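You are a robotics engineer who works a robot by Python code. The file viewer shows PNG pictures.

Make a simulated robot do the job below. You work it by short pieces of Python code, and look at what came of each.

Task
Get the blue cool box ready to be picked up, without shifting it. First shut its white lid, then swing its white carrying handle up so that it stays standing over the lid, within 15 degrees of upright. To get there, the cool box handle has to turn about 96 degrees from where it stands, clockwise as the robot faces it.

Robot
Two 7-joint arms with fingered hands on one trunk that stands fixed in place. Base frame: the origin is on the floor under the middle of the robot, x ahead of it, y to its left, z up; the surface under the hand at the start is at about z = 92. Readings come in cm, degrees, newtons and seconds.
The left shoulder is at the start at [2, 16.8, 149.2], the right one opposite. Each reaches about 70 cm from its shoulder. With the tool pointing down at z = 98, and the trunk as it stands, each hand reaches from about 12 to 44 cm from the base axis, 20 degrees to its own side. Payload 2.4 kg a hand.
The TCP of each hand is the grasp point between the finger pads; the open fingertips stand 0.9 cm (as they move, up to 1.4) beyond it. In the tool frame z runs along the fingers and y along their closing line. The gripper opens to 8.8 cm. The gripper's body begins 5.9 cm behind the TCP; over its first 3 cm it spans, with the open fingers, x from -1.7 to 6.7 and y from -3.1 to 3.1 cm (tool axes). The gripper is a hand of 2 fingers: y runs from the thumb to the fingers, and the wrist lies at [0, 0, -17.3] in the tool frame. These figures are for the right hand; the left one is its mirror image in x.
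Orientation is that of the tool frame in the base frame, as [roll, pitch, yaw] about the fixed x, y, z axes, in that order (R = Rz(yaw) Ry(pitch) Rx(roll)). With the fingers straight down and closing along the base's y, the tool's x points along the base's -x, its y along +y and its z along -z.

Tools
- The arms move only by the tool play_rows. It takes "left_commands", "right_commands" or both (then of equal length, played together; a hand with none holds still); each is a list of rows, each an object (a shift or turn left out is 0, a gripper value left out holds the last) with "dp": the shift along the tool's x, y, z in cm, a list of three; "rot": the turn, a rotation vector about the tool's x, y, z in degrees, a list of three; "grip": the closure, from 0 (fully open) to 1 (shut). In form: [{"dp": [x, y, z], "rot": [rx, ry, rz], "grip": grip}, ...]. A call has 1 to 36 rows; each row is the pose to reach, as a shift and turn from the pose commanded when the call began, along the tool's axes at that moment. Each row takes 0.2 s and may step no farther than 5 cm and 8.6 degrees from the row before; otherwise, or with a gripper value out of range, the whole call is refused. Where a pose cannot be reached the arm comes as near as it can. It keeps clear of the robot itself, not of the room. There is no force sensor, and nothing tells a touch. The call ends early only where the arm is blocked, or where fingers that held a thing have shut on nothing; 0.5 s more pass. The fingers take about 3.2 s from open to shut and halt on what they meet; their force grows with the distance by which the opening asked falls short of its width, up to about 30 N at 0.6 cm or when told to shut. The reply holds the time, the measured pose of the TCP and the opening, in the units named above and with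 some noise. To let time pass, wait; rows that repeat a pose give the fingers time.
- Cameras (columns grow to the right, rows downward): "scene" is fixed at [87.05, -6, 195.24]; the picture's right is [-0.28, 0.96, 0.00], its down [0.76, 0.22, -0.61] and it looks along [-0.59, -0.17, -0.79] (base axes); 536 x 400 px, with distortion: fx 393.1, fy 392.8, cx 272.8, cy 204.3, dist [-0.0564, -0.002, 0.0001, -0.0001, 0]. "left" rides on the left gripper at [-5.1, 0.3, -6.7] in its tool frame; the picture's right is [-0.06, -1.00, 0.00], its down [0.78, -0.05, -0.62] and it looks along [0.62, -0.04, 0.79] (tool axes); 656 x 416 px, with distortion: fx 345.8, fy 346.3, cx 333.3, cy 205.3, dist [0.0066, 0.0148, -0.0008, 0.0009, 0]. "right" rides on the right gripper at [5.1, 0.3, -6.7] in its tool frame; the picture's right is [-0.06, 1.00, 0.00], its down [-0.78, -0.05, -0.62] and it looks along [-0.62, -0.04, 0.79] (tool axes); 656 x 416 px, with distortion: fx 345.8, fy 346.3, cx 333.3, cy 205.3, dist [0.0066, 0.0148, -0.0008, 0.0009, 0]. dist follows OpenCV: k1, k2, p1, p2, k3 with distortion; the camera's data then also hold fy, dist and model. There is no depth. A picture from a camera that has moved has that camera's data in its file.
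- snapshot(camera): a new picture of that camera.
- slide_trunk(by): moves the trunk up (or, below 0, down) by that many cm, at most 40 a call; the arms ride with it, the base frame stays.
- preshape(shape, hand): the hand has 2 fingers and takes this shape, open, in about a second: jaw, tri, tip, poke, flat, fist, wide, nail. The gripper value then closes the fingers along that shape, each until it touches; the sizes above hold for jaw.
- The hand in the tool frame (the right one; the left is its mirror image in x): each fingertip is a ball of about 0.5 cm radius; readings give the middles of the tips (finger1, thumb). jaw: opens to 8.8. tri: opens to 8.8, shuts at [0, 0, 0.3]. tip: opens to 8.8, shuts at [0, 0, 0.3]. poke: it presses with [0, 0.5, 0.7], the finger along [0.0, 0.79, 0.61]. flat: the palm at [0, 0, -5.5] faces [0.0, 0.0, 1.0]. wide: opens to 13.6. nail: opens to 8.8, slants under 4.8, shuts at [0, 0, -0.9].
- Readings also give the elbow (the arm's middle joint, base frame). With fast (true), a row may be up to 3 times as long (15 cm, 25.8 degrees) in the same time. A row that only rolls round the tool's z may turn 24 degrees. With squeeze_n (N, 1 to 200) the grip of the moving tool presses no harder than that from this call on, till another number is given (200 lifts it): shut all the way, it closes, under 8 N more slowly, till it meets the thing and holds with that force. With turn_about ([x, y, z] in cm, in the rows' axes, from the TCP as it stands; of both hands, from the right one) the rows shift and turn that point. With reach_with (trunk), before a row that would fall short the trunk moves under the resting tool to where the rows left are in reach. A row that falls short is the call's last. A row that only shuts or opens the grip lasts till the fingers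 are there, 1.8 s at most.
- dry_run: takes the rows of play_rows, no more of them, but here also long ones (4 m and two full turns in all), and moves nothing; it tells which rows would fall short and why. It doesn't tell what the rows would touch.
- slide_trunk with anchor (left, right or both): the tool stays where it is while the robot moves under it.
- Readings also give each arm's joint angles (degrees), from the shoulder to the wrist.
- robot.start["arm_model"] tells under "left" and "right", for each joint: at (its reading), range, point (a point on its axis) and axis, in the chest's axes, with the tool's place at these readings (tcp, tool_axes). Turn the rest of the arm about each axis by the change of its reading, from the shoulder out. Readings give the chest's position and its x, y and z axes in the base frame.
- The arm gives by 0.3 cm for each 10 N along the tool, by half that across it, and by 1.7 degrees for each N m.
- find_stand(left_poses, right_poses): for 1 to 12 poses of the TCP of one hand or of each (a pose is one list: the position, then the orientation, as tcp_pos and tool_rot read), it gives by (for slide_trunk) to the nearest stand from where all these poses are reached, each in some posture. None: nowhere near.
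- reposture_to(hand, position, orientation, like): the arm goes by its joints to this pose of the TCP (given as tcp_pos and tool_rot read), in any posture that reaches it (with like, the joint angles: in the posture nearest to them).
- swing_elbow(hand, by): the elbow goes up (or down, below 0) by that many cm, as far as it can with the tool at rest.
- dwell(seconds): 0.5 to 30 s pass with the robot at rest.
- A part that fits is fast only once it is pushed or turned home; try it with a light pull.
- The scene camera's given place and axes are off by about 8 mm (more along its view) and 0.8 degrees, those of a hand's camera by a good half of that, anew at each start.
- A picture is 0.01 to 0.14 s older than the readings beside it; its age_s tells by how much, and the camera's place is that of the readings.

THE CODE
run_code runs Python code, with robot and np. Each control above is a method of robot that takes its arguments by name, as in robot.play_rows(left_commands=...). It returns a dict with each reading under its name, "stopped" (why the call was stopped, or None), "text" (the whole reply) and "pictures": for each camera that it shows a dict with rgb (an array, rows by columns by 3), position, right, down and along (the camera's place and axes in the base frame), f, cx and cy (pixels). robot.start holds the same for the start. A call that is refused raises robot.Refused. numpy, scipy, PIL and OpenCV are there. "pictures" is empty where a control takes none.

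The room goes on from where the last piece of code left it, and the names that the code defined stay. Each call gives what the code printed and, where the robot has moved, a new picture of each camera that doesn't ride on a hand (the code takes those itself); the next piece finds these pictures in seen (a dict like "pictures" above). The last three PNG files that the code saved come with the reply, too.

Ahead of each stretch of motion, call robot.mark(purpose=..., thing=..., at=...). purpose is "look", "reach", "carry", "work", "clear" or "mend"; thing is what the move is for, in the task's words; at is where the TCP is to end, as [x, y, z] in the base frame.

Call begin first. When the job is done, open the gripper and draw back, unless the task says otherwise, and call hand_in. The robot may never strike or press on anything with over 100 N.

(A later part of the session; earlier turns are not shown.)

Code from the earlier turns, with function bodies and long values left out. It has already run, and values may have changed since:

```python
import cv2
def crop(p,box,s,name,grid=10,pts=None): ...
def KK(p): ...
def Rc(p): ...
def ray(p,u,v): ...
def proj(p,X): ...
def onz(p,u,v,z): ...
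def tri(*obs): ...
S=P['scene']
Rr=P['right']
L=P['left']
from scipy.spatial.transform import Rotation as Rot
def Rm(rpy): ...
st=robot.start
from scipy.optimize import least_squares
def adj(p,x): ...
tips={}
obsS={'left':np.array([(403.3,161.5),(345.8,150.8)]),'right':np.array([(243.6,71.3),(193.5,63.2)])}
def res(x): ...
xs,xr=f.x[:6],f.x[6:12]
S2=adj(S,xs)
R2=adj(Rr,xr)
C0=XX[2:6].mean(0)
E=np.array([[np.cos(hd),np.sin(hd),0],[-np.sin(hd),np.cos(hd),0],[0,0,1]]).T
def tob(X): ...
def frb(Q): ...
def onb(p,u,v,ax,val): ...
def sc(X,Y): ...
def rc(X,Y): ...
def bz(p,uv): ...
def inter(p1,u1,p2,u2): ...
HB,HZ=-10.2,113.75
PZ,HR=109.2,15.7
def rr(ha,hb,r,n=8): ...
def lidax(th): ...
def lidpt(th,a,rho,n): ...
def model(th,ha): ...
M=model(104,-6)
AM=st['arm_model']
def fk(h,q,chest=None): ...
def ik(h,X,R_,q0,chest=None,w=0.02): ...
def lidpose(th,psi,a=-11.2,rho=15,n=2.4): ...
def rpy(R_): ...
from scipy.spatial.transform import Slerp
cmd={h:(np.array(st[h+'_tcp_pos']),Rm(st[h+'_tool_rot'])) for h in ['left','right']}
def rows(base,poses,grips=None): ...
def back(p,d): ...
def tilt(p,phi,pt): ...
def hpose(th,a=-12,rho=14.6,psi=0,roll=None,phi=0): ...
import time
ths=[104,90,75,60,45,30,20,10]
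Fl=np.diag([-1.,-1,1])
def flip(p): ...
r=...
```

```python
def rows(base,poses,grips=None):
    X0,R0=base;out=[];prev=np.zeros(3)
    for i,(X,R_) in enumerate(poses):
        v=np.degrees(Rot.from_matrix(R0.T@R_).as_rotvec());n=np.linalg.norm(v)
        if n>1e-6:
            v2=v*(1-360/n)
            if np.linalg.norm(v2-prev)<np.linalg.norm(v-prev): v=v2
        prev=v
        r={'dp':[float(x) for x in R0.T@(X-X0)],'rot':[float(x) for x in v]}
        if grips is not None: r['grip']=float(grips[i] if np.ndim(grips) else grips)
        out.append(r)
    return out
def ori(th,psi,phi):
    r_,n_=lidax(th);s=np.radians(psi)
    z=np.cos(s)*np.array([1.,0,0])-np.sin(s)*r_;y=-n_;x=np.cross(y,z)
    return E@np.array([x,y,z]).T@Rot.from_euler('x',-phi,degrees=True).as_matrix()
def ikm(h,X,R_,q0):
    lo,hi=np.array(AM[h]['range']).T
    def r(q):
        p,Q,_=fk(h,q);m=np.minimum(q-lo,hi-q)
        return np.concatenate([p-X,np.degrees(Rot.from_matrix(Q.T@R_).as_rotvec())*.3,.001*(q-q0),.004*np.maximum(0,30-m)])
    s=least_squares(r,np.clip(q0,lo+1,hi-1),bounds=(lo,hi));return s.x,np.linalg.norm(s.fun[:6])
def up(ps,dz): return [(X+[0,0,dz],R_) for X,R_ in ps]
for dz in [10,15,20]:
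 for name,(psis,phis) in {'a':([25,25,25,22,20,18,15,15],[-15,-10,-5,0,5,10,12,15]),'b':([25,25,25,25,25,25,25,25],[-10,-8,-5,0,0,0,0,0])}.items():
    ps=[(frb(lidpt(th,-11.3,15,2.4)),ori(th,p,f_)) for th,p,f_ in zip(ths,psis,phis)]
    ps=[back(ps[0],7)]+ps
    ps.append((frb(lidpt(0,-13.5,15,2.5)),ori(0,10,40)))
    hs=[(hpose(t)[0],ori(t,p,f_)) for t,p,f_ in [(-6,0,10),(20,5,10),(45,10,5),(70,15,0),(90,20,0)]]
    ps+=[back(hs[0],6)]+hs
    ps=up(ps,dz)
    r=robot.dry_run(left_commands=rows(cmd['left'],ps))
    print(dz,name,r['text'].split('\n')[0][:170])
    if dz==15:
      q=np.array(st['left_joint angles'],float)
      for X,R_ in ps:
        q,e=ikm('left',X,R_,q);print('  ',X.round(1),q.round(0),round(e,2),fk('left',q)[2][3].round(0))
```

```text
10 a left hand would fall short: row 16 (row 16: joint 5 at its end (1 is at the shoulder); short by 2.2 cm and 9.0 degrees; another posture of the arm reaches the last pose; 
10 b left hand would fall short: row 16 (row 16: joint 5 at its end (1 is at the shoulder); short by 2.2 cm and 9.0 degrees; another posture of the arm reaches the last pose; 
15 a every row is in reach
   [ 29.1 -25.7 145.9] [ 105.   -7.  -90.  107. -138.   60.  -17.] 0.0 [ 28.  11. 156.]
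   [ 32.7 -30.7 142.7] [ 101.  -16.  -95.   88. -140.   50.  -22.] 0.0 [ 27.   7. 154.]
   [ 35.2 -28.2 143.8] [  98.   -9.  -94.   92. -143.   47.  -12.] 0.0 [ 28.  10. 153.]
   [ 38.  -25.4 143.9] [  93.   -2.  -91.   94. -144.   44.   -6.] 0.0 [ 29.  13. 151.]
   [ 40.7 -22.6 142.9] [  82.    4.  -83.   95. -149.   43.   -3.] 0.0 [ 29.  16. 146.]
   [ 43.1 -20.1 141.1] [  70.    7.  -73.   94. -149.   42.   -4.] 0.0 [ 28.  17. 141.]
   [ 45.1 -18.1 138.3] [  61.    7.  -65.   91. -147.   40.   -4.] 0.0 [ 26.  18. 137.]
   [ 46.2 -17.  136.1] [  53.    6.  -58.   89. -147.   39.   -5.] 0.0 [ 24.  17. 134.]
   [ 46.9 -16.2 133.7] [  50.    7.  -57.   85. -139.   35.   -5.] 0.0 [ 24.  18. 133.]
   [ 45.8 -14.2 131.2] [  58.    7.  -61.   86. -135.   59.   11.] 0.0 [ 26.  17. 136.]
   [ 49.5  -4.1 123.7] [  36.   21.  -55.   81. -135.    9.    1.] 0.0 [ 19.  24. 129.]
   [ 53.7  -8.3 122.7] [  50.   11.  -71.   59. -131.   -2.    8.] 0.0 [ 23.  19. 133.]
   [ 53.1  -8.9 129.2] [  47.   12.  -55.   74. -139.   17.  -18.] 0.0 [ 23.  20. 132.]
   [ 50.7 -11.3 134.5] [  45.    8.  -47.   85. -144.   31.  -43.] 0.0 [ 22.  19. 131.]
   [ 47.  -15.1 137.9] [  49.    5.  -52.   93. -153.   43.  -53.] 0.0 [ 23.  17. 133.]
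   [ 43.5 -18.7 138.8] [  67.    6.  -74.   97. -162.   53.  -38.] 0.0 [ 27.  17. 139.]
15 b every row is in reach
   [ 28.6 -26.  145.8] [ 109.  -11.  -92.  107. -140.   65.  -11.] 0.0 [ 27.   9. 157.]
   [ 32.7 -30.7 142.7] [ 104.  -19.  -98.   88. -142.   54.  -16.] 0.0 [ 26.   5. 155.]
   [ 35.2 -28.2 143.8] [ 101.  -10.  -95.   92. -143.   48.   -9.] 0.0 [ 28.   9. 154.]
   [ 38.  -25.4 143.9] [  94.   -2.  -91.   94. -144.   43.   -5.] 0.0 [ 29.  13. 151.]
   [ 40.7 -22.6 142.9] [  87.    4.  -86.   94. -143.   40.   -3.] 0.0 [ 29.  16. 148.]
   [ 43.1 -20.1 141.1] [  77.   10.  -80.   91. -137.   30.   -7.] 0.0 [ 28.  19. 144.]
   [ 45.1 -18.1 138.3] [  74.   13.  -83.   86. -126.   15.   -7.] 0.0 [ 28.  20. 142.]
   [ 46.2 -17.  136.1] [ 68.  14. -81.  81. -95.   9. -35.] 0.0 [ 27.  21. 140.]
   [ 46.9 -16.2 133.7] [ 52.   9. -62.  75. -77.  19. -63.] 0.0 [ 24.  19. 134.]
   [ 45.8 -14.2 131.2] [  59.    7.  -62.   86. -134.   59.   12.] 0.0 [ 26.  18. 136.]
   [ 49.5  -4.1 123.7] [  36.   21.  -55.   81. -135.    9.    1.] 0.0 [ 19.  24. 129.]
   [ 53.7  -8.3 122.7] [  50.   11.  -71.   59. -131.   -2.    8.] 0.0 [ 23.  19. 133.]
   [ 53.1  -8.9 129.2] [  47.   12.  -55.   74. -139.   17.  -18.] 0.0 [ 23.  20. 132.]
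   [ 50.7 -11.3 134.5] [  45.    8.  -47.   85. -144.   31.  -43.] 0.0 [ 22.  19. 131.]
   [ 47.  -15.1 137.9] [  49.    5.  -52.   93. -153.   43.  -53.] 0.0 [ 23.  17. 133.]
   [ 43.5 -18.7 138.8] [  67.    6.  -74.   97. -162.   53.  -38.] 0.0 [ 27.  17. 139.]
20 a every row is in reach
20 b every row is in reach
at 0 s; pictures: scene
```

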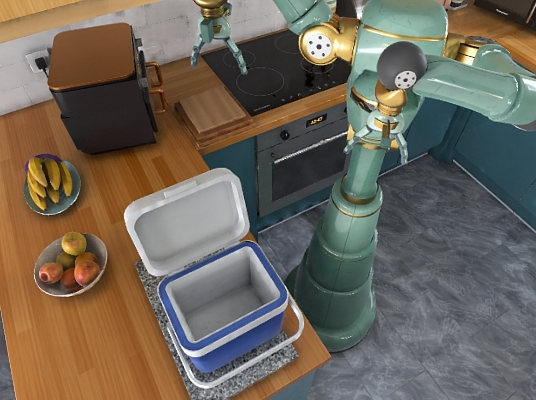

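```python
print(robot.dry_run(right_commands=rows(cmd['right'],[(cmd['right'][0]+[0,0,z],cmd['right'][1]) for z in [5,10,15,18,20]]))['text'])
def path(p0,p1,n=None,via=None,vmax=3.0,wmax=8.0,ease=True):
    X0,R0=p0;X1,R1=p1
    ang=np.degrees(Rot.from_matrix(R0.T@R1).magnitude());sl=Slerp([0,1],Rot.from_matrix([R0,R1]))
    ctrl=[X0]+([] if via is None else [np.array(v) for v in via])+[X1]
    def bez(t):
        c=ctrl
        while len(c)>1: c=[a*(1-t)+b*t for a,b in zip(c[:-1],c[1:])]
        return c[0]
    for m in ([n] if n else range(1,60)):
        w=np.ones(m)
        if ease and m>2: w[0]=w[-1]=.5
        s=np.cumsum(w)/w.sum();s[-1]=1
        pts=np.array([X0]+[bez(t) for t in s])
        if np.linalg.norm(np.diff(pts,axis=0),axis=1).max()<=vmax and ang*w.max()/w.sum()<=wmax: break
    return [(bez(t),sl(t).as_matrix()) for t in s]
def lidp(th,n=2.4):
    psi=np.interp(th,[10,75,104],[12,22,22]);phi=np.interp(th,[10,60,104],[15,2,-8])
    return frb(lidpt(th,-11.0,14.8,n)),ori(th,psi,phi)
pre=back(lidp(104),7)
app=path((cmd['left'][0]-[0,0,18],cmd['left'][1]),pre,via=[back(lidp(104),13)[0]])
print(len(app))
for X,R_ in app: print(tob(X).round(1),tob(X+R_@[0,5.5,.9]).round(1),tob(X+R_@[0,-5.5,.9]).round(1),(X+R_@[0,0,-17.3]).round(1))
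ps=app+[lidp(t) for t in ths]+[(frb(lidpt(0,-13.5,15,2.5)),ori(0,10,40))]+[back(hs[0],6)]+hs
print(robot.dry_run(left_commands=rows(cmd['left'],up(ps,18)),right_commands=rows(cmd['right'],up([cmd['right']]*len(ps),18)))['text'])
q=np.array(st['left_joint angles'],float)
for X,R_ in up(ps,18):
    q,e=ikm('left',X,R_,q);print('  ',X.round(1),q.round(0),round(e,2))
```

```text
right hand would fall short: row 3, 4, 5 (row 3: joint 2, 6 at its end (1 is at the shoulder); short by 2.4 cm and 0.0 degrees; the last pose is in reach with the trunk moved by 5.0 cm; with reach_with the robot looks for a place from which the rows are in reach)
right fingertips at the last pose, as now bent (base frame): [[27.5, -27.3, 174.5], [27.5, -37.1, 174.6]]
16
[-29.1   5.5 130. ] [-32.8   9.5 129.1] [-25.3   1.5 129.2] [ 34.5  -2.6 147.3]
[-28.2   2.7 130.4] [-31.6   7.  129.3] [-24.6  -1.5 129.6] [ 31.9  -4.7 147.5]
[-2.730e+01  1.000e-01  1.306e+02] [-30.4   4.6 129.5] [-24.   -4.3 130. ] [ 29.4  -6.6 147.6]
[-26.5  -2.3 130.9] [-29.2   2.4 129.7] [-23.4  -6.9 130.3] [ 27.1  -8.3 147.5]
[-25.7  -4.5 131.1] [-27.9   0.4 129.9] [-22.8  -9.3 130.6] [ 25.1  -9.8 147.3]
[-24.8  -6.5 131.2] [-26.7  -1.4 130.1] [-22.2 -11.4 130.7] [ 23.2 -11.  146.9]
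[-24.   -8.4 131.3] [-25.5  -3.1 130.2] [-21.7 -13.4 130.8] [ 21.6 -12.1 146.3]
[-23.2 -10.  131.4] [-24.3  -4.6 130.4] [-21.1 -15.1 130.8] [ 20.2 -12.9 145.6]
[-22.4 -11.4 131.4] [-23.1  -5.9 130.5] [-20.6 -16.6 130.8] [ 19.  -13.6 144.8]
[-21.6 -12.6 131.3] [-21.9  -7.1 130.6] [-20.1 -17.9 130.7] [ 18.1 -14.2 143.9]
[-20.8 -13.6 131.2] [-20.8  -8.1 130.8] [-19.6 -19.  130.5] [ 17.4 -14.5 142.9]
[-20.1 -14.5 131.1] [-19.6  -8.9 130.8] [-19.1 -19.9 130.3] [ 17.1 -14.8 141.7]
[-19.3 -15.1 130.9] [-18.5  -9.6 130.9] [-18.6 -20.5 130. ] [ 16.9 -14.9 140.5]
[-18.5 -15.5 130.7] [-17.4 -10.1 131. ] [-18.1 -21.  129.6] [ 17.1 -14.8 139.2]
[-17.8 -15.7 130.4] [-16.4 -10.4 131. ] [-17.6 -21.2 129.1] [ 17.5 -14.6 137.8]
[-17.4 -15.8 130.3] [-15.9 -10.5 131. ] [-17.3 -21.2 128.9] [ 17.8 -14.5 137.1]
right hand would fall short: row 1, 2, 3, 4, 5, 6, 7, 8, 9, 10, 11, 12, 13, 14, 15, 16, 17, 18, 19, 20, 21, 22, 23, 24, 25, 26, 27, 28, 29, 30, 31 (row 1: joint 2, 6 at its end (1 is at the shoulder); short by 5.4 cm and 0.0 degrees; the last pose is in reach with the trunk moved by 5.0 cm; with reach_with the robot looks for a place from which the rows are in reach)
left fingertips at the last pose, as now bent (base frame): [[46.9, -15.1, 141.8], [40.0, -22.2, 141.8]]
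right fingertips at the last pose, as now bent (base frame): [[27.5, -27.3, 172.5], [27.5, -37.1, 172.6]]
   [ 35.2  -2.8 148. ] [123.  14. -99.  88. -60.  90. -19.] 0.0
   [ 33.8  -5.4 148.4] [125.  11. -98.  91. -61.  85. -17.] 0.0
   [ 32.6  -7.9 148.6] [127.   8. -97.  94. -64.  82. -15.] 0.0
   [ 31.5 -10.2 148.9] [128.   5. -95.  96. -67.  79. -13.] 0.0
   [ 30.6 -12.4 149.1] [128.   3. -93.  97. -72.  77. -11.] 0.0
   [ 29.8 -14.4 149.2] [128.   0. -92.  98. -76.  75. -10.] 0.0
   [ 29.1 -16.3 149.3] [129.  -2. -91.  99. -81.  73.  -8.] 0.0
   [ 28.5 -18.  149.4] [129.  -4. -91. 100. -86.  71.  -7.] 0.0
   [ 28.1 -19.6 149.4] [129.  -6. -91. 101. -91.  69.  -6.] 0.0
   [ 27.8 -21.  149.3] [129.  -8. -91. 102. -97.  67.  -5.] 0.0
   [ 27.7 -22.3 149.2] [ 128.   -9.  -91.  103. -104.   66.   -4.] 0.0
   [ 27.6 -23.4 149.1] [ 127.  -10.  -91.  104. -111.   65.   -4.] 0.0
   [ 27.8 -24.4 148.9] [ 124.  -11.  -91.  105. -119.   65.   -4.] 0.0
   [ 28.  -25.2 148.7] [ 120.  -11.  -92.  106. -127.   65.   -5.] 0.0
   [ 28.4 -25.9 148.4] [ 117.  -11.  -92.  106. -135.   65.   -6.] 0.0
   [ 28.6 -26.2 148.3] [ 117.  -11.  -94.  107. -138.   63.   -6.] 0.0
   [ 33.  -30.9 145.5] [ 109.  -19.  -98.   88. -141.   54.  -12.] 0.0
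   [ 35.4 -28.4 146.6] [ 107.  -12.  -96.   91. -143.   50.   -4.] 0.0
   [ 38.2 -25.6 146.7] [ 102.   -4.  -94.   93. -144.   46.    3.] 0.0
   [ 40.8 -22.9 145.8] [  92.    3.  -88.   95. -149.   44.    8.] 0.0
   [ 43.2 -20.4 143.9] [  79.    6.  -78.   95. -151.   43.    7.] 0.0
   [ 45.2 -18.4 141.2] [  66.    7.  -68.   93. -150.   42.    6.] 0.0
   [ 46.3 -17.3 139.1] [  59.    7.  -62.   91. -148.   41.    4.] 0.0
   [ 47.  -16.6 136.7] [  54.    6.  -58.   88. -145.   39.    6.] 0.0
   [ 45.8 -14.2 134.2] [  62.    6.  -60.   87. -132.   63.   13.] 0.0
   [ 49.5  -4.1 126.7] [  34.   20.  -48.   87. -135.   17.   -1.] 0.0
   [ 53.7  -8.3 125.7] [  47.   12.  -60.   66. -127.    7.   -3.] 0.0
   [ 53.1  -8.9 132.2] [  47.   11.  -50.   79. -140.   24.  -20.] 0.0
   [ 50.7 -11.3 137.5] [  48.    9.  -47.   88. -145.   35.  -39.] 0.0
   [ 47.  -15.1 140.9] [  55.    7.  -54.   95. -151.   45.  -48.] 0.0
   [ 43.5 -18.7 141.8] [  75.    6.  -77.   98. -157.   54.  -34.] 0.0
at 0 s; pictures: scene
```

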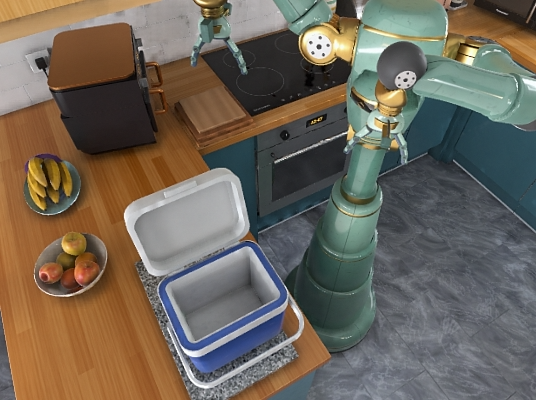

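```python
def lidp(th,n=2.4):
    psi=np.interp(th,[10,75,104],[12,22,22]);phi=np.interp(th,[10,60,104],[15,1,-12])
    return frb(lidpt(th,-11.0,14.8,n)),ori(th,psi,phi)
def plan(cl,cr):
    app=path(cl,back(lidp(104),7),via=[back(lidp(104),12)[0]],vmax=3.5,wmax=8.2)
    rt=path(cr,(cr[0]+[-3,-12,6],cr[1]),n=9);rt+=[rt[-1]]*(len(app)-len(rt));return app,rt
app,rt=plan(up([cmd['left']],-15)[0],up([cmd['right']],-15)[0])
ps=app+[lidp(t) for t in ths]+[(frb(lidpt(0,-13.5,15,2.5)),ori(0,10,40))]+[back(hs[0],6)]+hs
txt=robot.dry_run(left_commands=rows(cmd['left'],up(ps,15)),right_commands=rows(cmd['right'],up(rt+[rt[-1]]*(len(ps)-len(rt)),15)))['text']
print(len(app),txt, onz(S2,160,70,120))
def meas(r,h): return np.array(r[h+'_tcp_pos']),Rm(r[h+'_tool_rot'])
if txt.startswith('every row'):
    robot.mark(purpose='reach',thing='white lid of the cool box',at=[float(v) for v in lidp(104)[0]])
    r=robot.slide_trunk(by=-15);print(r['text'])
    cmd={h:meas(r,h) for h in cmd}
    if r['stopped'] is None:
        app,rt=plan(cmd['left'],cmd['right'])
        r=robot.play_rows(left_commands=rows(cmd['left'],app,0.2),right_commands=rows(cmd['right'],rt));print(r['text'])
        cmd={'left':app[-1],'right':rt[-1]}
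        print(cmd['left'][0],rpy(cmd['left'][1]))
        L1=robot.snapshot(camera='left')['pictures']['left']
        def vis(p,X): return X[((X-p['position'])@Rc(p))[:,2]>2]
        crop(L1,(0,0,656,416),2,'a.png',pts=proj(L1,vis(L1,M)),grid=50)
```

```text
14 every row is in reach
left fingertips at the last pose, as now bent (base frame): [[47.0, -15.1, 138.8], [40.0, -22.2, 138.8]]
right fingertips at the last pose, as now bent (base frame): [[24.5, -39.4, 160.5], [24.5, -49.2, 160.6]] [-15.79389461 -73.35910967 120.        ]
t: 2.3
left_tcp_pos: [35.71, -1.29, 132.98]
left_tool_rot: [179.9, -0.1, 180.0]
left_opening: 8.78
left_shape: jaw
left_fingertips: [[0.04, 4.94, 0.25], [-0.08, -4.98, 0.27]]
left_joint angles: [104.9, 14.7, -73.7, 88.9, -76.1, 109.6, -11.4]
left_elbow: [28.43, 21.02, 141.47]
right_tcp_pos: [27.59, -32.4, 139.83]
right_tool_rot: [179.9, -0.1, 179.9]
right_opening: 8.8
right_shape: jaw
right_fingertips: [[0.05, 4.87, 0.34], [0.02, -5.01, 0.35]]
right_joint angles: [8.8, 143.9, -2.0, 101.4, -36.1, 87.5, 95.1]
right_elbow: [2.31, -32.8, 156.09]
trunk travel left (down, up): [-57.1, 27.9]
chest position: [0.71, -0.1, 134.24]
chest axes: [[0.9998, 0.0, -0.0178], [0.0, 1.0, 0.0011], [0.0178, -0.0011, 0.9998]]
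t: 6.2
left_tcp_pos: [28.88, -25.74, 130.32]
left_tool_rot: [157.9, 64.3, 104.3]
left_opening: 6.99
left_shape: jaw
left_fingertips: [[-0.01, 3.99, 0.47], [0.03, -4.13, 0.24]]
left_joint angles: [110.0, -8.9, -94.9, 110.5, -145.1, 62.2, -6.7]
left_elbow: [27.32, 10.0, 142.42]
right_tcp_pos: [24.44, -44.16, 145.89]
right_tool_rot: [179.9, -0.1, 179.9]
right_opening: 8.8
right_shape: jaw
right_fingertips: [[0.05, 4.87, 0.34], [0.02, -5.01, 0.35]]
right_joint angles: [8.8, 135.7, -3.0, 71.7, -47.4, 108.6, 74.4]
right_elbow: [2.72, -35.79, 153.64]
left joints allow a turn about the tool's z of: [110.0, -220.0]
right joints allow a turn about the tool's z of: [100.0, -250.0]
trunk travel left (down, up): [-57.1, 27.9]
chest position: [0.69, -0.26, 134.18]
chest axes: [[0.9998, 0.0, -0.0175], [0.0, 1.0, 0.002], [0.0175, -0.002, 0.9998]]
[ 28.98167477 -25.90231556 130.37060692] [158.35333942  64.11111932 104.68776568]
at 6 s; pictures: scene, a.png
```

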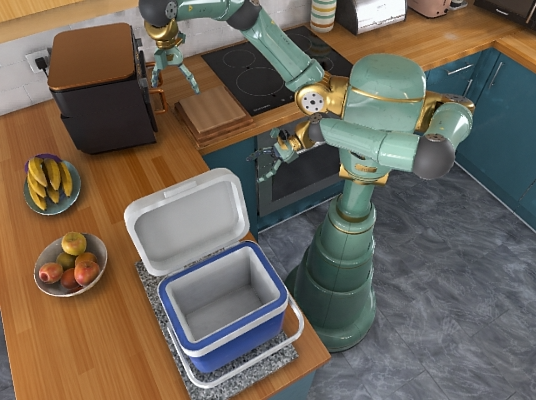

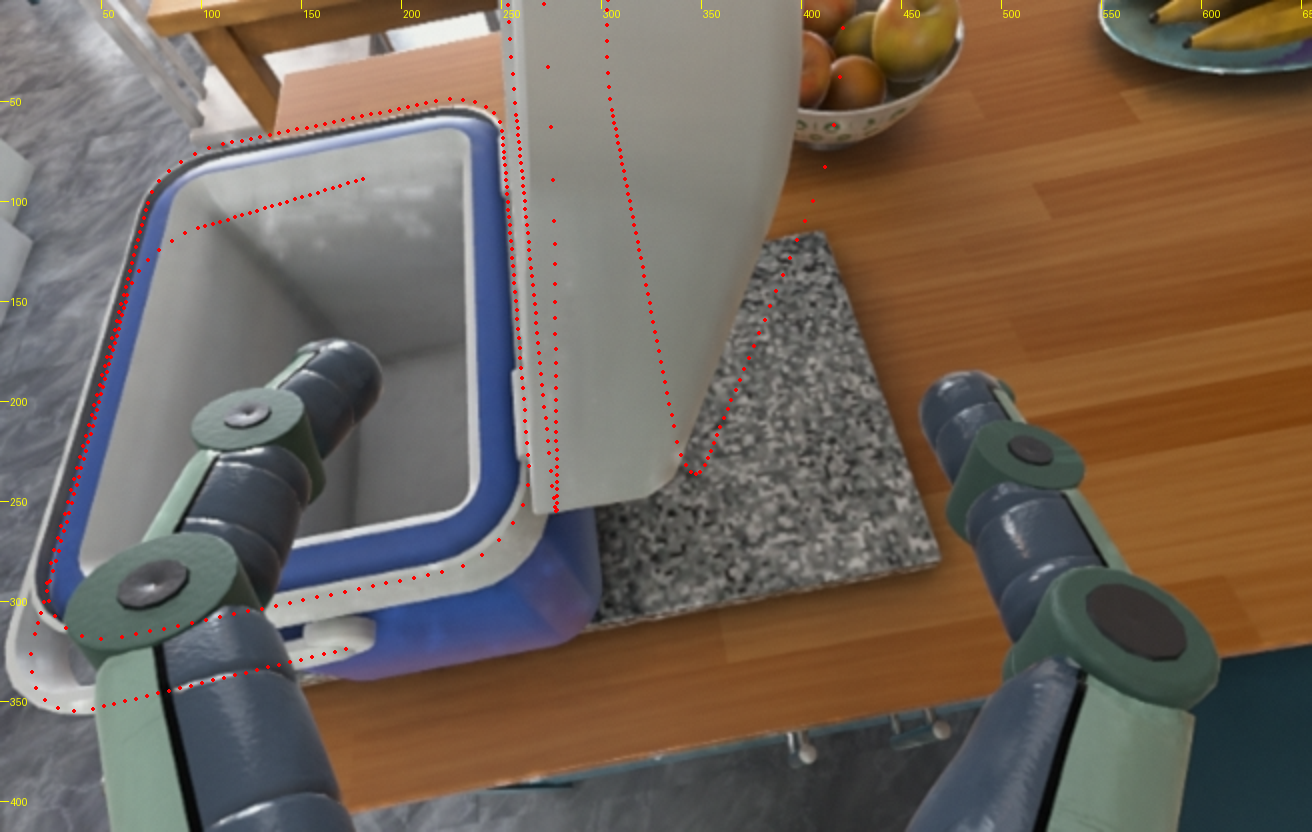

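```python
C0=C0+E[:,1]*0.45
def play(poses,grips=None,**kw):
    global r
    rw=rows(cmd['left'],poses,grips)
    t=robot.dry_run(left_commands=rw)['text']
    if not t.startswith('every row'): print('NOT PLAYED',t);return False
    r=robot.play_rows(left_commands=rw,**kw)
    print('stopped',r['stopped']);print('\n'.join(l for l in r['text'].split('\n') if not l.startswith('right')))
    if r['stopped'] is None: cmd['left']=poses[-1]
    else: cmd['left']=meas(r,'left')
    X,R_=meas(r,'left');print('box tcp',tob(X).round(2),'err',((X-poses[-1][0])@E).round(2),np.degrees(Rot.from_matrix(R_.T@poses[-1][1]).magnitude()).round(2))
    return True
def look(th,ha):
    l=robot.snapshot(camera='left')['pictures']['left'];s=robot.snapshot(camera='scene')['pictures']['scene'];rr_=robot.snapshot(camera='right')['pictures']['right']
    M=model(th,ha)
    crop(l,(0,0,656,416),2,'a.png',pts=proj(l,vis(l,M)),grid=50)
    crop(s,(115,155,355,400),5,'b.png',pts=proj(S2,M-E[:,1]*.45))
    crop(rr_,(200,0,656,330),3,'c.png',pts=proj(adj(rr_,xr),M),grid=20)
    return l,s,rr_
robot.mark(purpose='work',thing='white lid of the cool box',at=[float(v) for v in lidp(72)[0]])
ps=path(cmd['left'],lidp(104),n=5)+[lidp(t) for t in [101,97,92,86,80,75,72]]
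if play(ps): V2=look(76,-6)
```

```text
stopped None
t: 9.1
left_tcp_pos: [39.02, -24.62, 128.66]
left_tool_rot: [-135.9, 62.3, 173.5]
left_opening: 7.02
left_shape: jaw
left_fingertips: [[-0.01, 3.99, 0.47], [-0.01, -4.02, 0.31]]
left_joint angles: [93.7, -0.2, -91.8, 96.8, -151.9, 45.3, 3.0]
left_elbow: [29.24, 14.13, 135.2]
left joints allow a turn about the tool's z of: [220.0, -230.0]
trunk travel left (down, up): [-57.1, 27.9]
chest position: [0.74, -0.25, 134.18]
chest axes: [[0.9998, 0.0001, -0.0178], [0.0, 1.0, 0.0019], [0.0178, -0.0019, 0.9998]]
box tcp [-11.07  -7.83 128.66] err [-0.07  0.08  0.09] 0.22
at 9 s; pictures: scene, a.png, b.png, c.png
```

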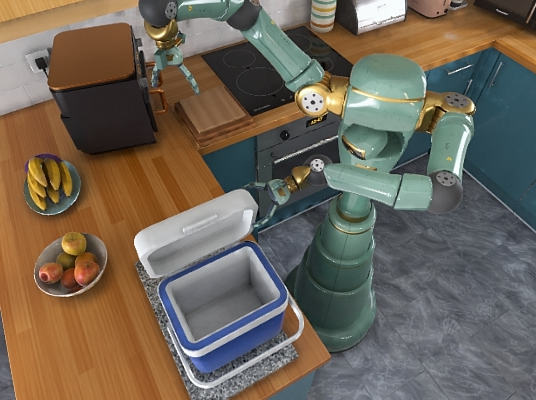

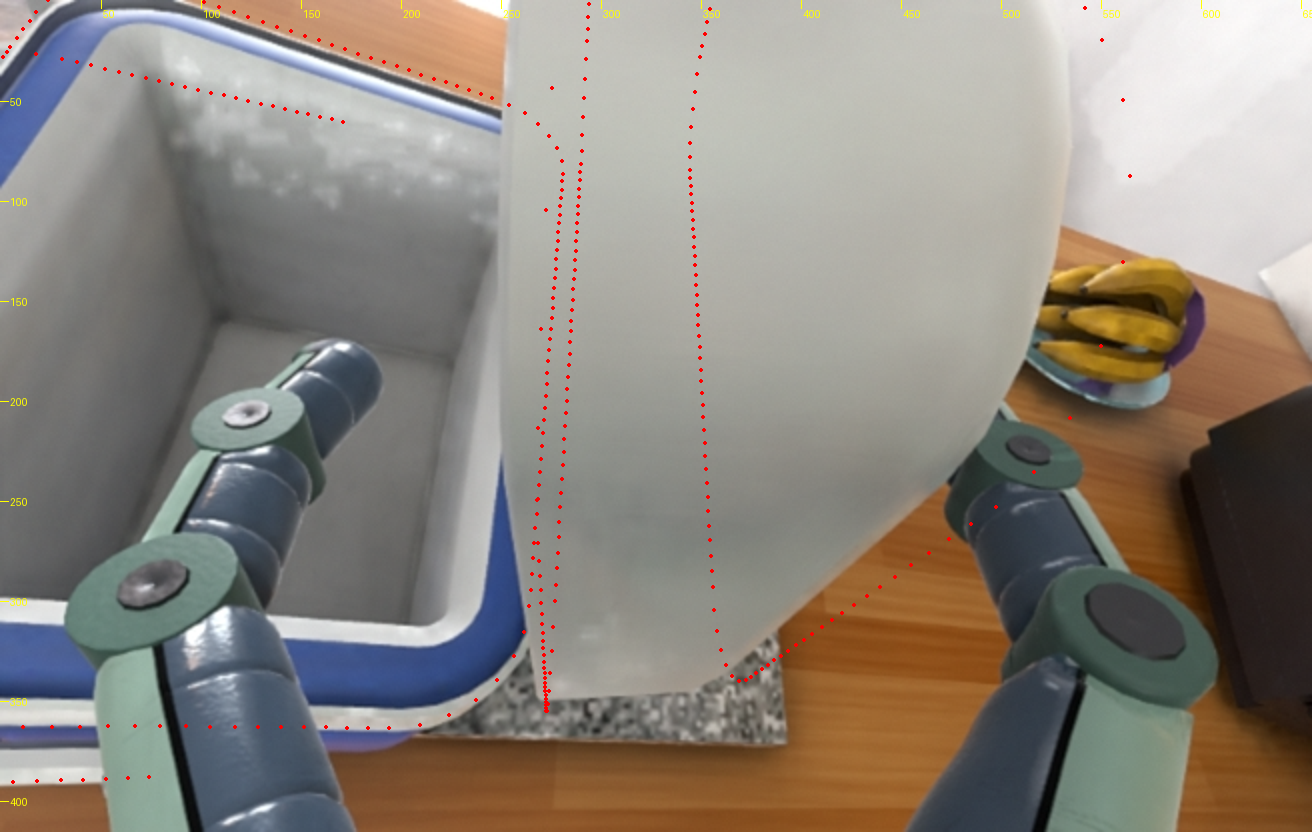

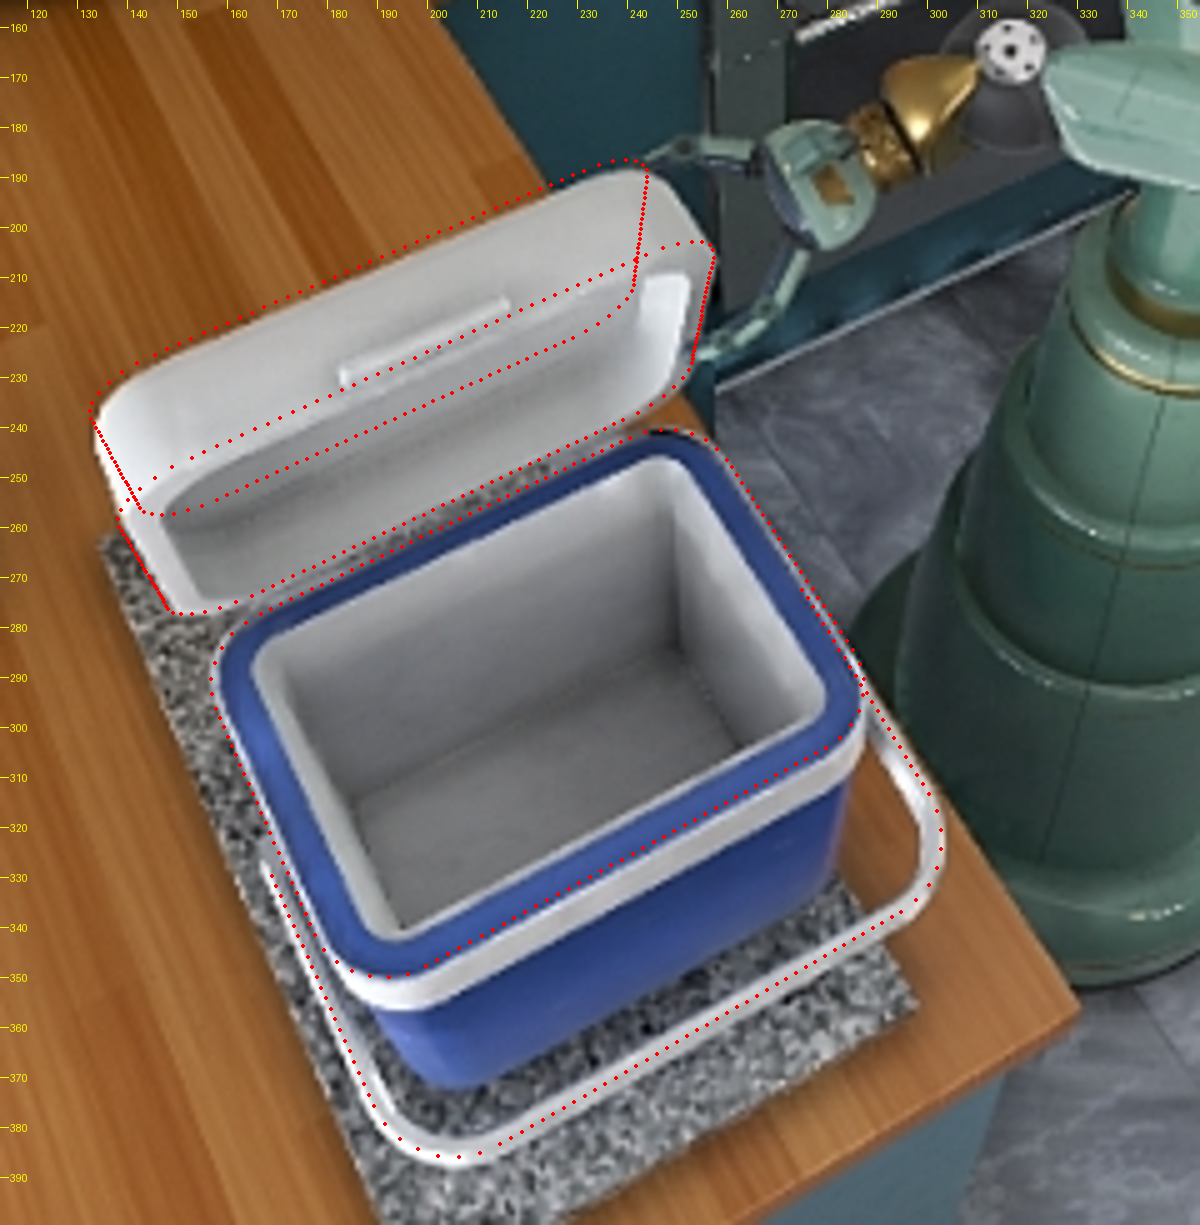

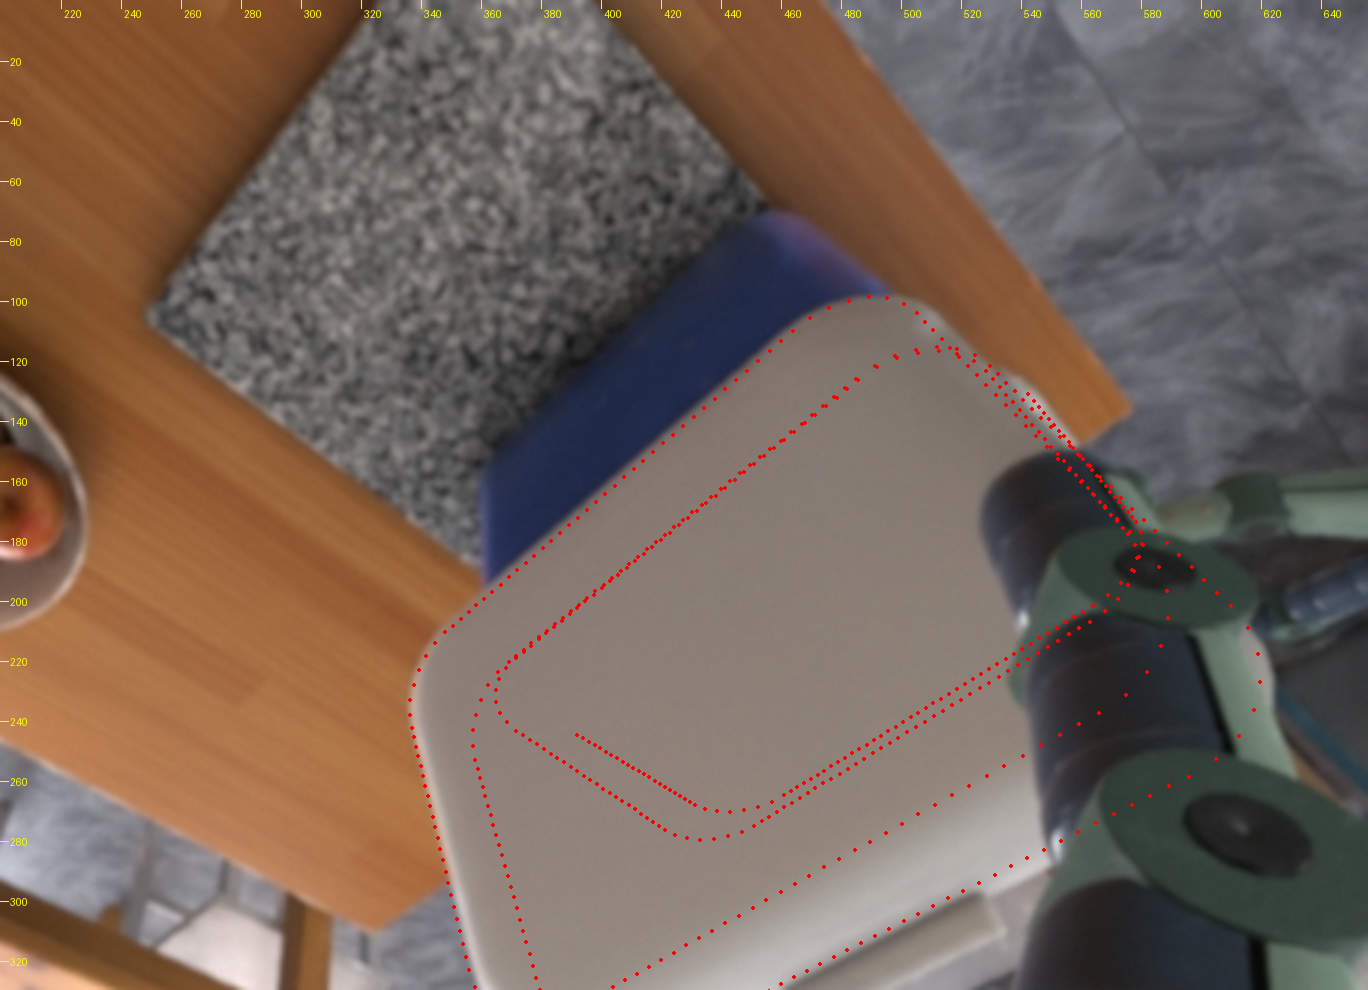

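```python
L2,Ss2,Rr2=V2
r2=r
def tipsof(r,h):
    X,R_=meas(r,h);return np.array([X+R_@np.array(t) for t in r[h+'_fingertips']])
print(proj(S2,tipsof(r2,'left')),proj(S2,tipsof(r2,'right')),proj(L2,tipsof(r2,'left')))
crop(Ss2,(230,150,330,240),12,'a.png',pts=proj(S2,np.vstack([tipsof(r2,'left'),meas(r2,'left')[0]+meas(r2,'left')[1]@[0,0,-17.3]])))
crop(Ss2,(140,65,210,105),12,'b.png',pts=proj(S2,tipsof(r2,'right')))
crop(L1,(130,100,530,300),4,'c.png',pts=proj(L2,tipsof(r2,'left')),grid=20)
```

```text
[[252.35725403 225.74608995]
 [237.40336491 193.16596736]] [[196.87024186  91.82743264]
 [154.28692251  84.91759938]] [[169.29074199 184.20350311]
 [489.80533635 204.46295054]]
at 9 s; pictures: a.png, b.png, c.png
```

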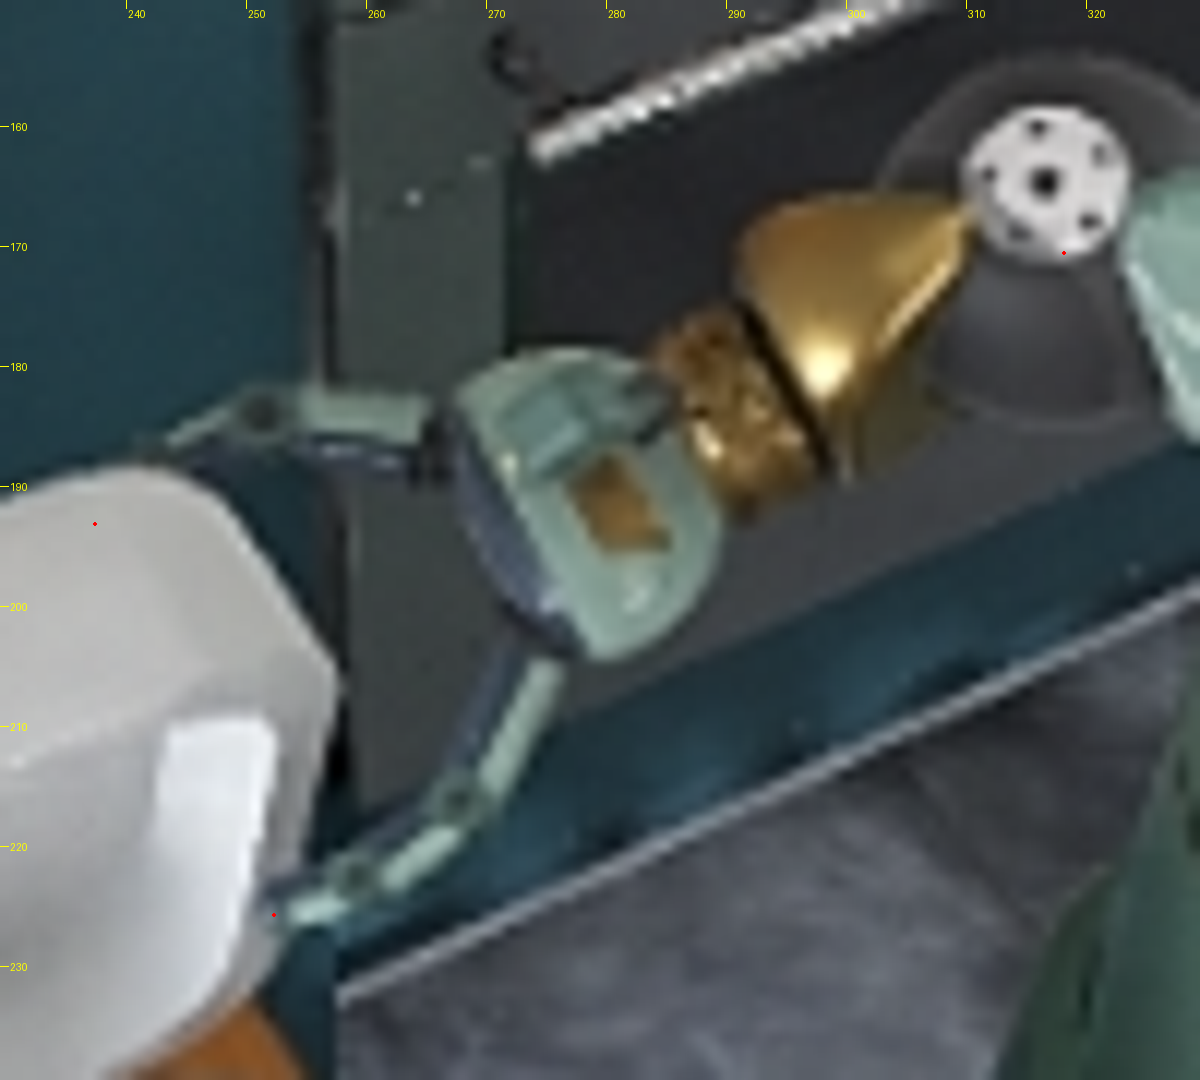

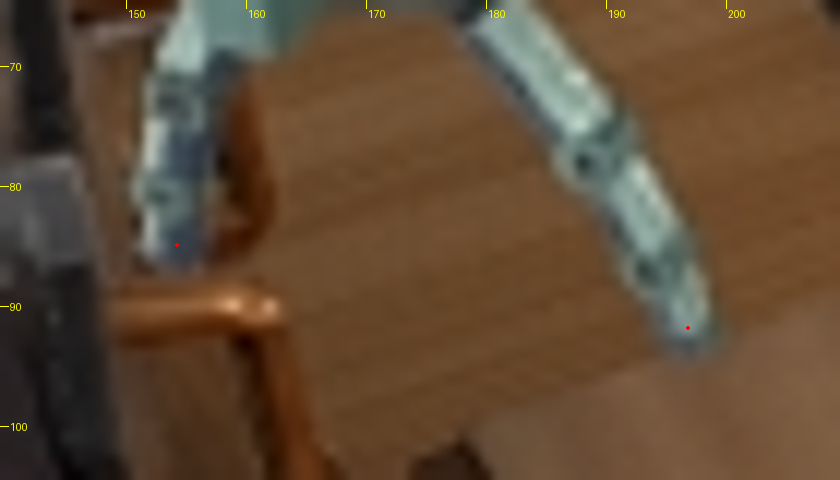

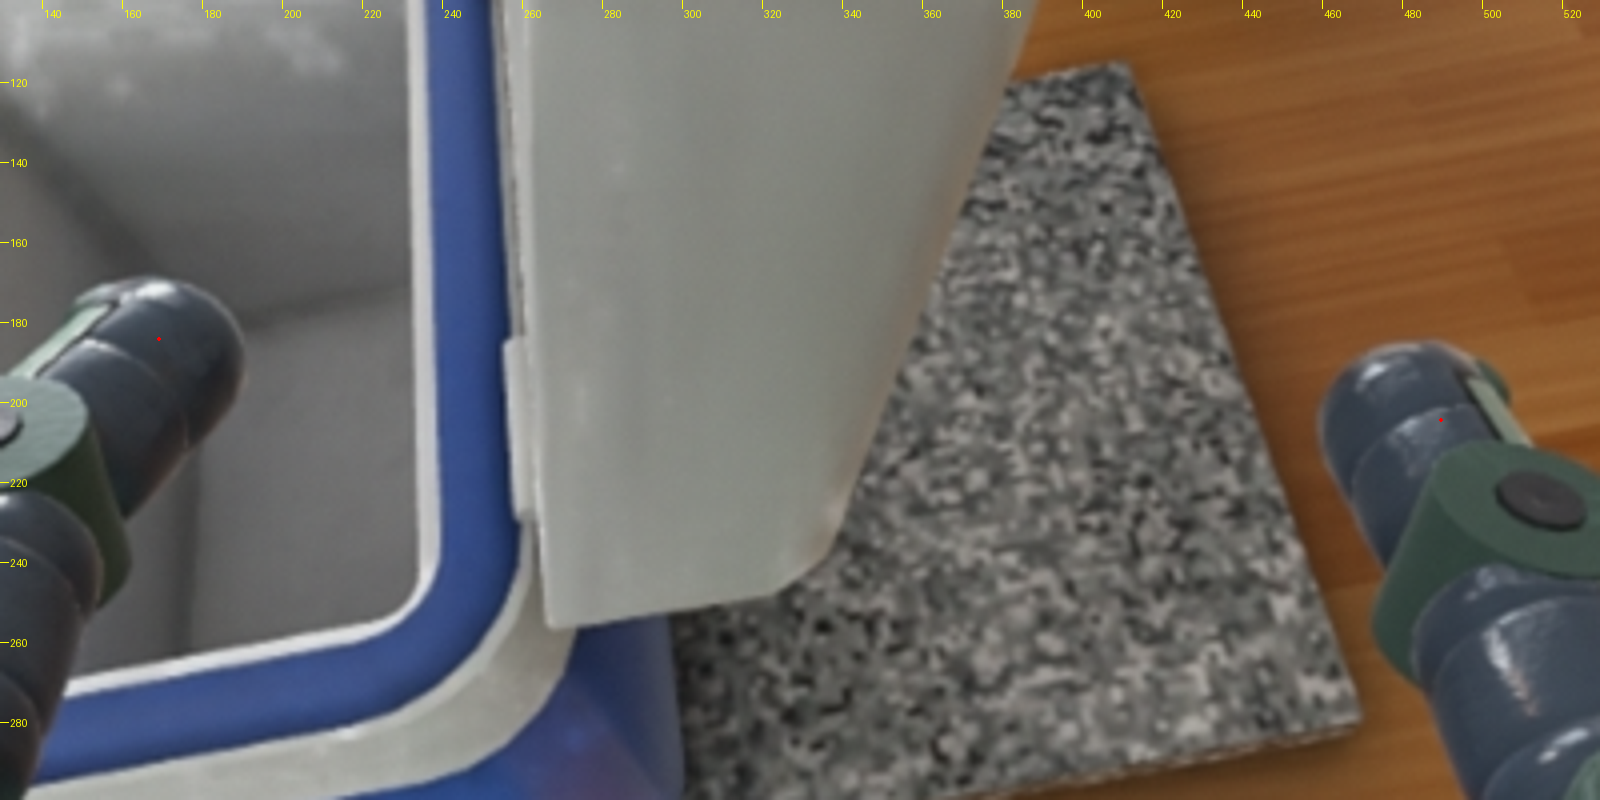

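```python
from scipy.ndimage import map_coordinates,gaussian_filter
def edgepts(p,pa,Cc,search,excl=None):
    g=gaussian_filter(p['rgb'][...,0].astype(float),.6)
    bl=p['rgb'][...,2].astype(float)-p['rgb'][...,0]
    o=rr(11.35,7.8,1.5);o2=rr(11.55,8.0,1.7);out=[]
    for q in o:
        nq=q-np.clip(q,[-9.85,-6.3],[9.85,6.3]);nq/=np.linalg.norm(nq)
        u=proj(pa,Cc+E@[*q,HZ])[0];u2=proj(pa,Cc+E@[*(q+.2*nq),HZ])[0];n=(u2-u)/np.linalg.norm(u2-u)
        t=np.arange(-search,search+.01,.25);U=u+t[:,None]*n
        if U.min()<3 or U[:,0].max()>g.shape[1]-4 or U[:,1].max()>g.shape[0]-4: continue
        v=map_coordinates(g,U.T[::-1],order=1);d=-np.gradient(gaussian_filter(v,2));i=d.argmax()
        e=U[i]
        if d[i]>4 and map_coordinates(bl,(e+2*n)[::-1,None],order=1)[0]>40 and map_coordinates(bl,(e-2*n)[::-1,None],order=1)[0]<25: out.append(e)
    return np.array(out)
Cold=C0-E[:,1]*.45
EP={'S':edgepts(S,S2,Cold,3),'R':edgepts(Rr,R2,Cold,4),'L1':edgepts(L1,L1,C0,10),'L2':edgepts(L2,L2,C0,16)}
print({k:len(v) for k,v in EP.items()})
crop(L1,(0,0,656,416),2,'a.png',pts=EP['L1'],grid=50);crop(L2,(0,0,656,416),2,'b.png',pts=EP['L2'],grid=50)
views={'S':(S,0),'R':(Rr,1),'R2':(Rr2,1),'L0':(L,2),'L1':(L1,2),'L2':(L2,2)}
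feat={'counter':([52.8,.7,92],{'S':(330.3,356.3),'R':(500,104.7),'R2':(577,135.5)}),
'gfar':([42.5,-60.3,94],{'S':(134,263),'R':(191.8,76.5),'R2':(248,106),'L1':(411.5,114.7)}),
'gnear':([22,-40,94],{'L0':(552,84),'L1':(470,279),'L2':(393.3,371.5)})}
wrist2=meas(r2,'left')[0]+meas(r2,'left')[1]@[0,0,-17.3]
def cam(k,x):
    p,i=views[k];j=list(views).index(k);return adj(p,x[6*i:6*i+6]+x[34+6*j:40+6*j])
def rays(p,U):
    q=cv2.undistortPoints(np.array(U,float)[:,None],KK(p),np.array(p['dist'],float))[:,0];return np.c_[q,np.ones(len(q))]@Rc(p).T
def res2(x):
    out=[x[:3]/np.array([.5,.5,.9]),x[3:6]/.6,x[6:9]/.3,x[9:12]/.35,x[12:15]/.3,x[15:18]/.35,(x[34:].reshape(-1,6)/[.05,.05,.05,.1,.1,.1]).ravel()]
    cx,cy,z,hd_,ha,hb,rad=x[18:25];c,s=np.cos(np.radians(hd_)),np.sin(np.radians(hd_))
    cs={k:cam(k,x) for k in views}
    for k,U in EP.items():
        p=cs[k];D=rays(p,U);t=(z-p['position'][2])/D[:,2];X=p['position']+t[:,None]*D
        q=np.abs((X[:,:2]-[cx,cy])@np.array([[c,-s],[s,c]]))-[ha-rad,hb-rad]
        sd=np.linalg.norm(np.maximum(q,0),axis=1)+np.minimum(q.max(1),0)-rad
        out.append(sd/t*p['f']/1.2)
    for i,(k,(X0,ob)) in enumerate(feat.items()):
        for v,u in ob.items(): out.append((proj(cs[v],x[25+3*i:28+3*i])[0]-u)/.9)
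    for h in tips: out.append(((proj(cs['S'],tips[h])-obsS[h])/.7).ravel())
    out.append(((proj(cs['S'],tipsof(r2,'right'))-[(196.8,92),(154,84.8)])/.7).ravel())
    out.append((proj(cs['S'],tipsof(r2,'left')[0])[0]-(252.8,225.2))/.7)
    out.append((proj(cs['S'],wrist2)[0]-(317.7,169.8))/.7)
    out.append(((proj(cs['L2'],tipsof(r2,'left'))-[(169.5,190),(481,206)])/3).ravel())
    return np.concatenate(out)
x0=np.concatenate([xs,xr,np.zeros(6),[C0[0],C0[1],HZ,-44.4,11.35,7.8,1.5]]+[v[0] for v in feat.values()]+[np.zeros(36)])
f2=least_squares(res2,x0,loss='soft_l1');x=f2.x
sd=np.sqrt(np.diag(np.linalg.inv(f2.jac.T@f2.jac)))
print(f2.cost,x[:18].reshape(3,6).round(2),x[18:25].round(2),sd[18:25].round(2),x[25:34].round(2),tob([x[18],x[19],x[20]]))
```

```text
{'S': 156, 'R': 156, 'L1': 100, 'L2': 33}
10.148529916547398 [[-0.05 -0.58 -0.58 -0.24  0.77  0.68]
 [ 0.05  0.15  0.51 -0.    0.02 -0.04]
 [ 0.16 -0.04 -0.32  0.34 -0.05 -0.1 ]] [ 52.48 -27.03 113.84 -44.98  11.2    8.     1.73] [0.09 0.09 0.13 0.17 0.04 0.03 0.06] [ 53.36   0.74  91.61  42.72 -60.18  93.97  22.98 -40.31  94.31] [  0.23044534  -0.13575127 113.84285953]
at 9 s; pictures: a.png, b.png
```

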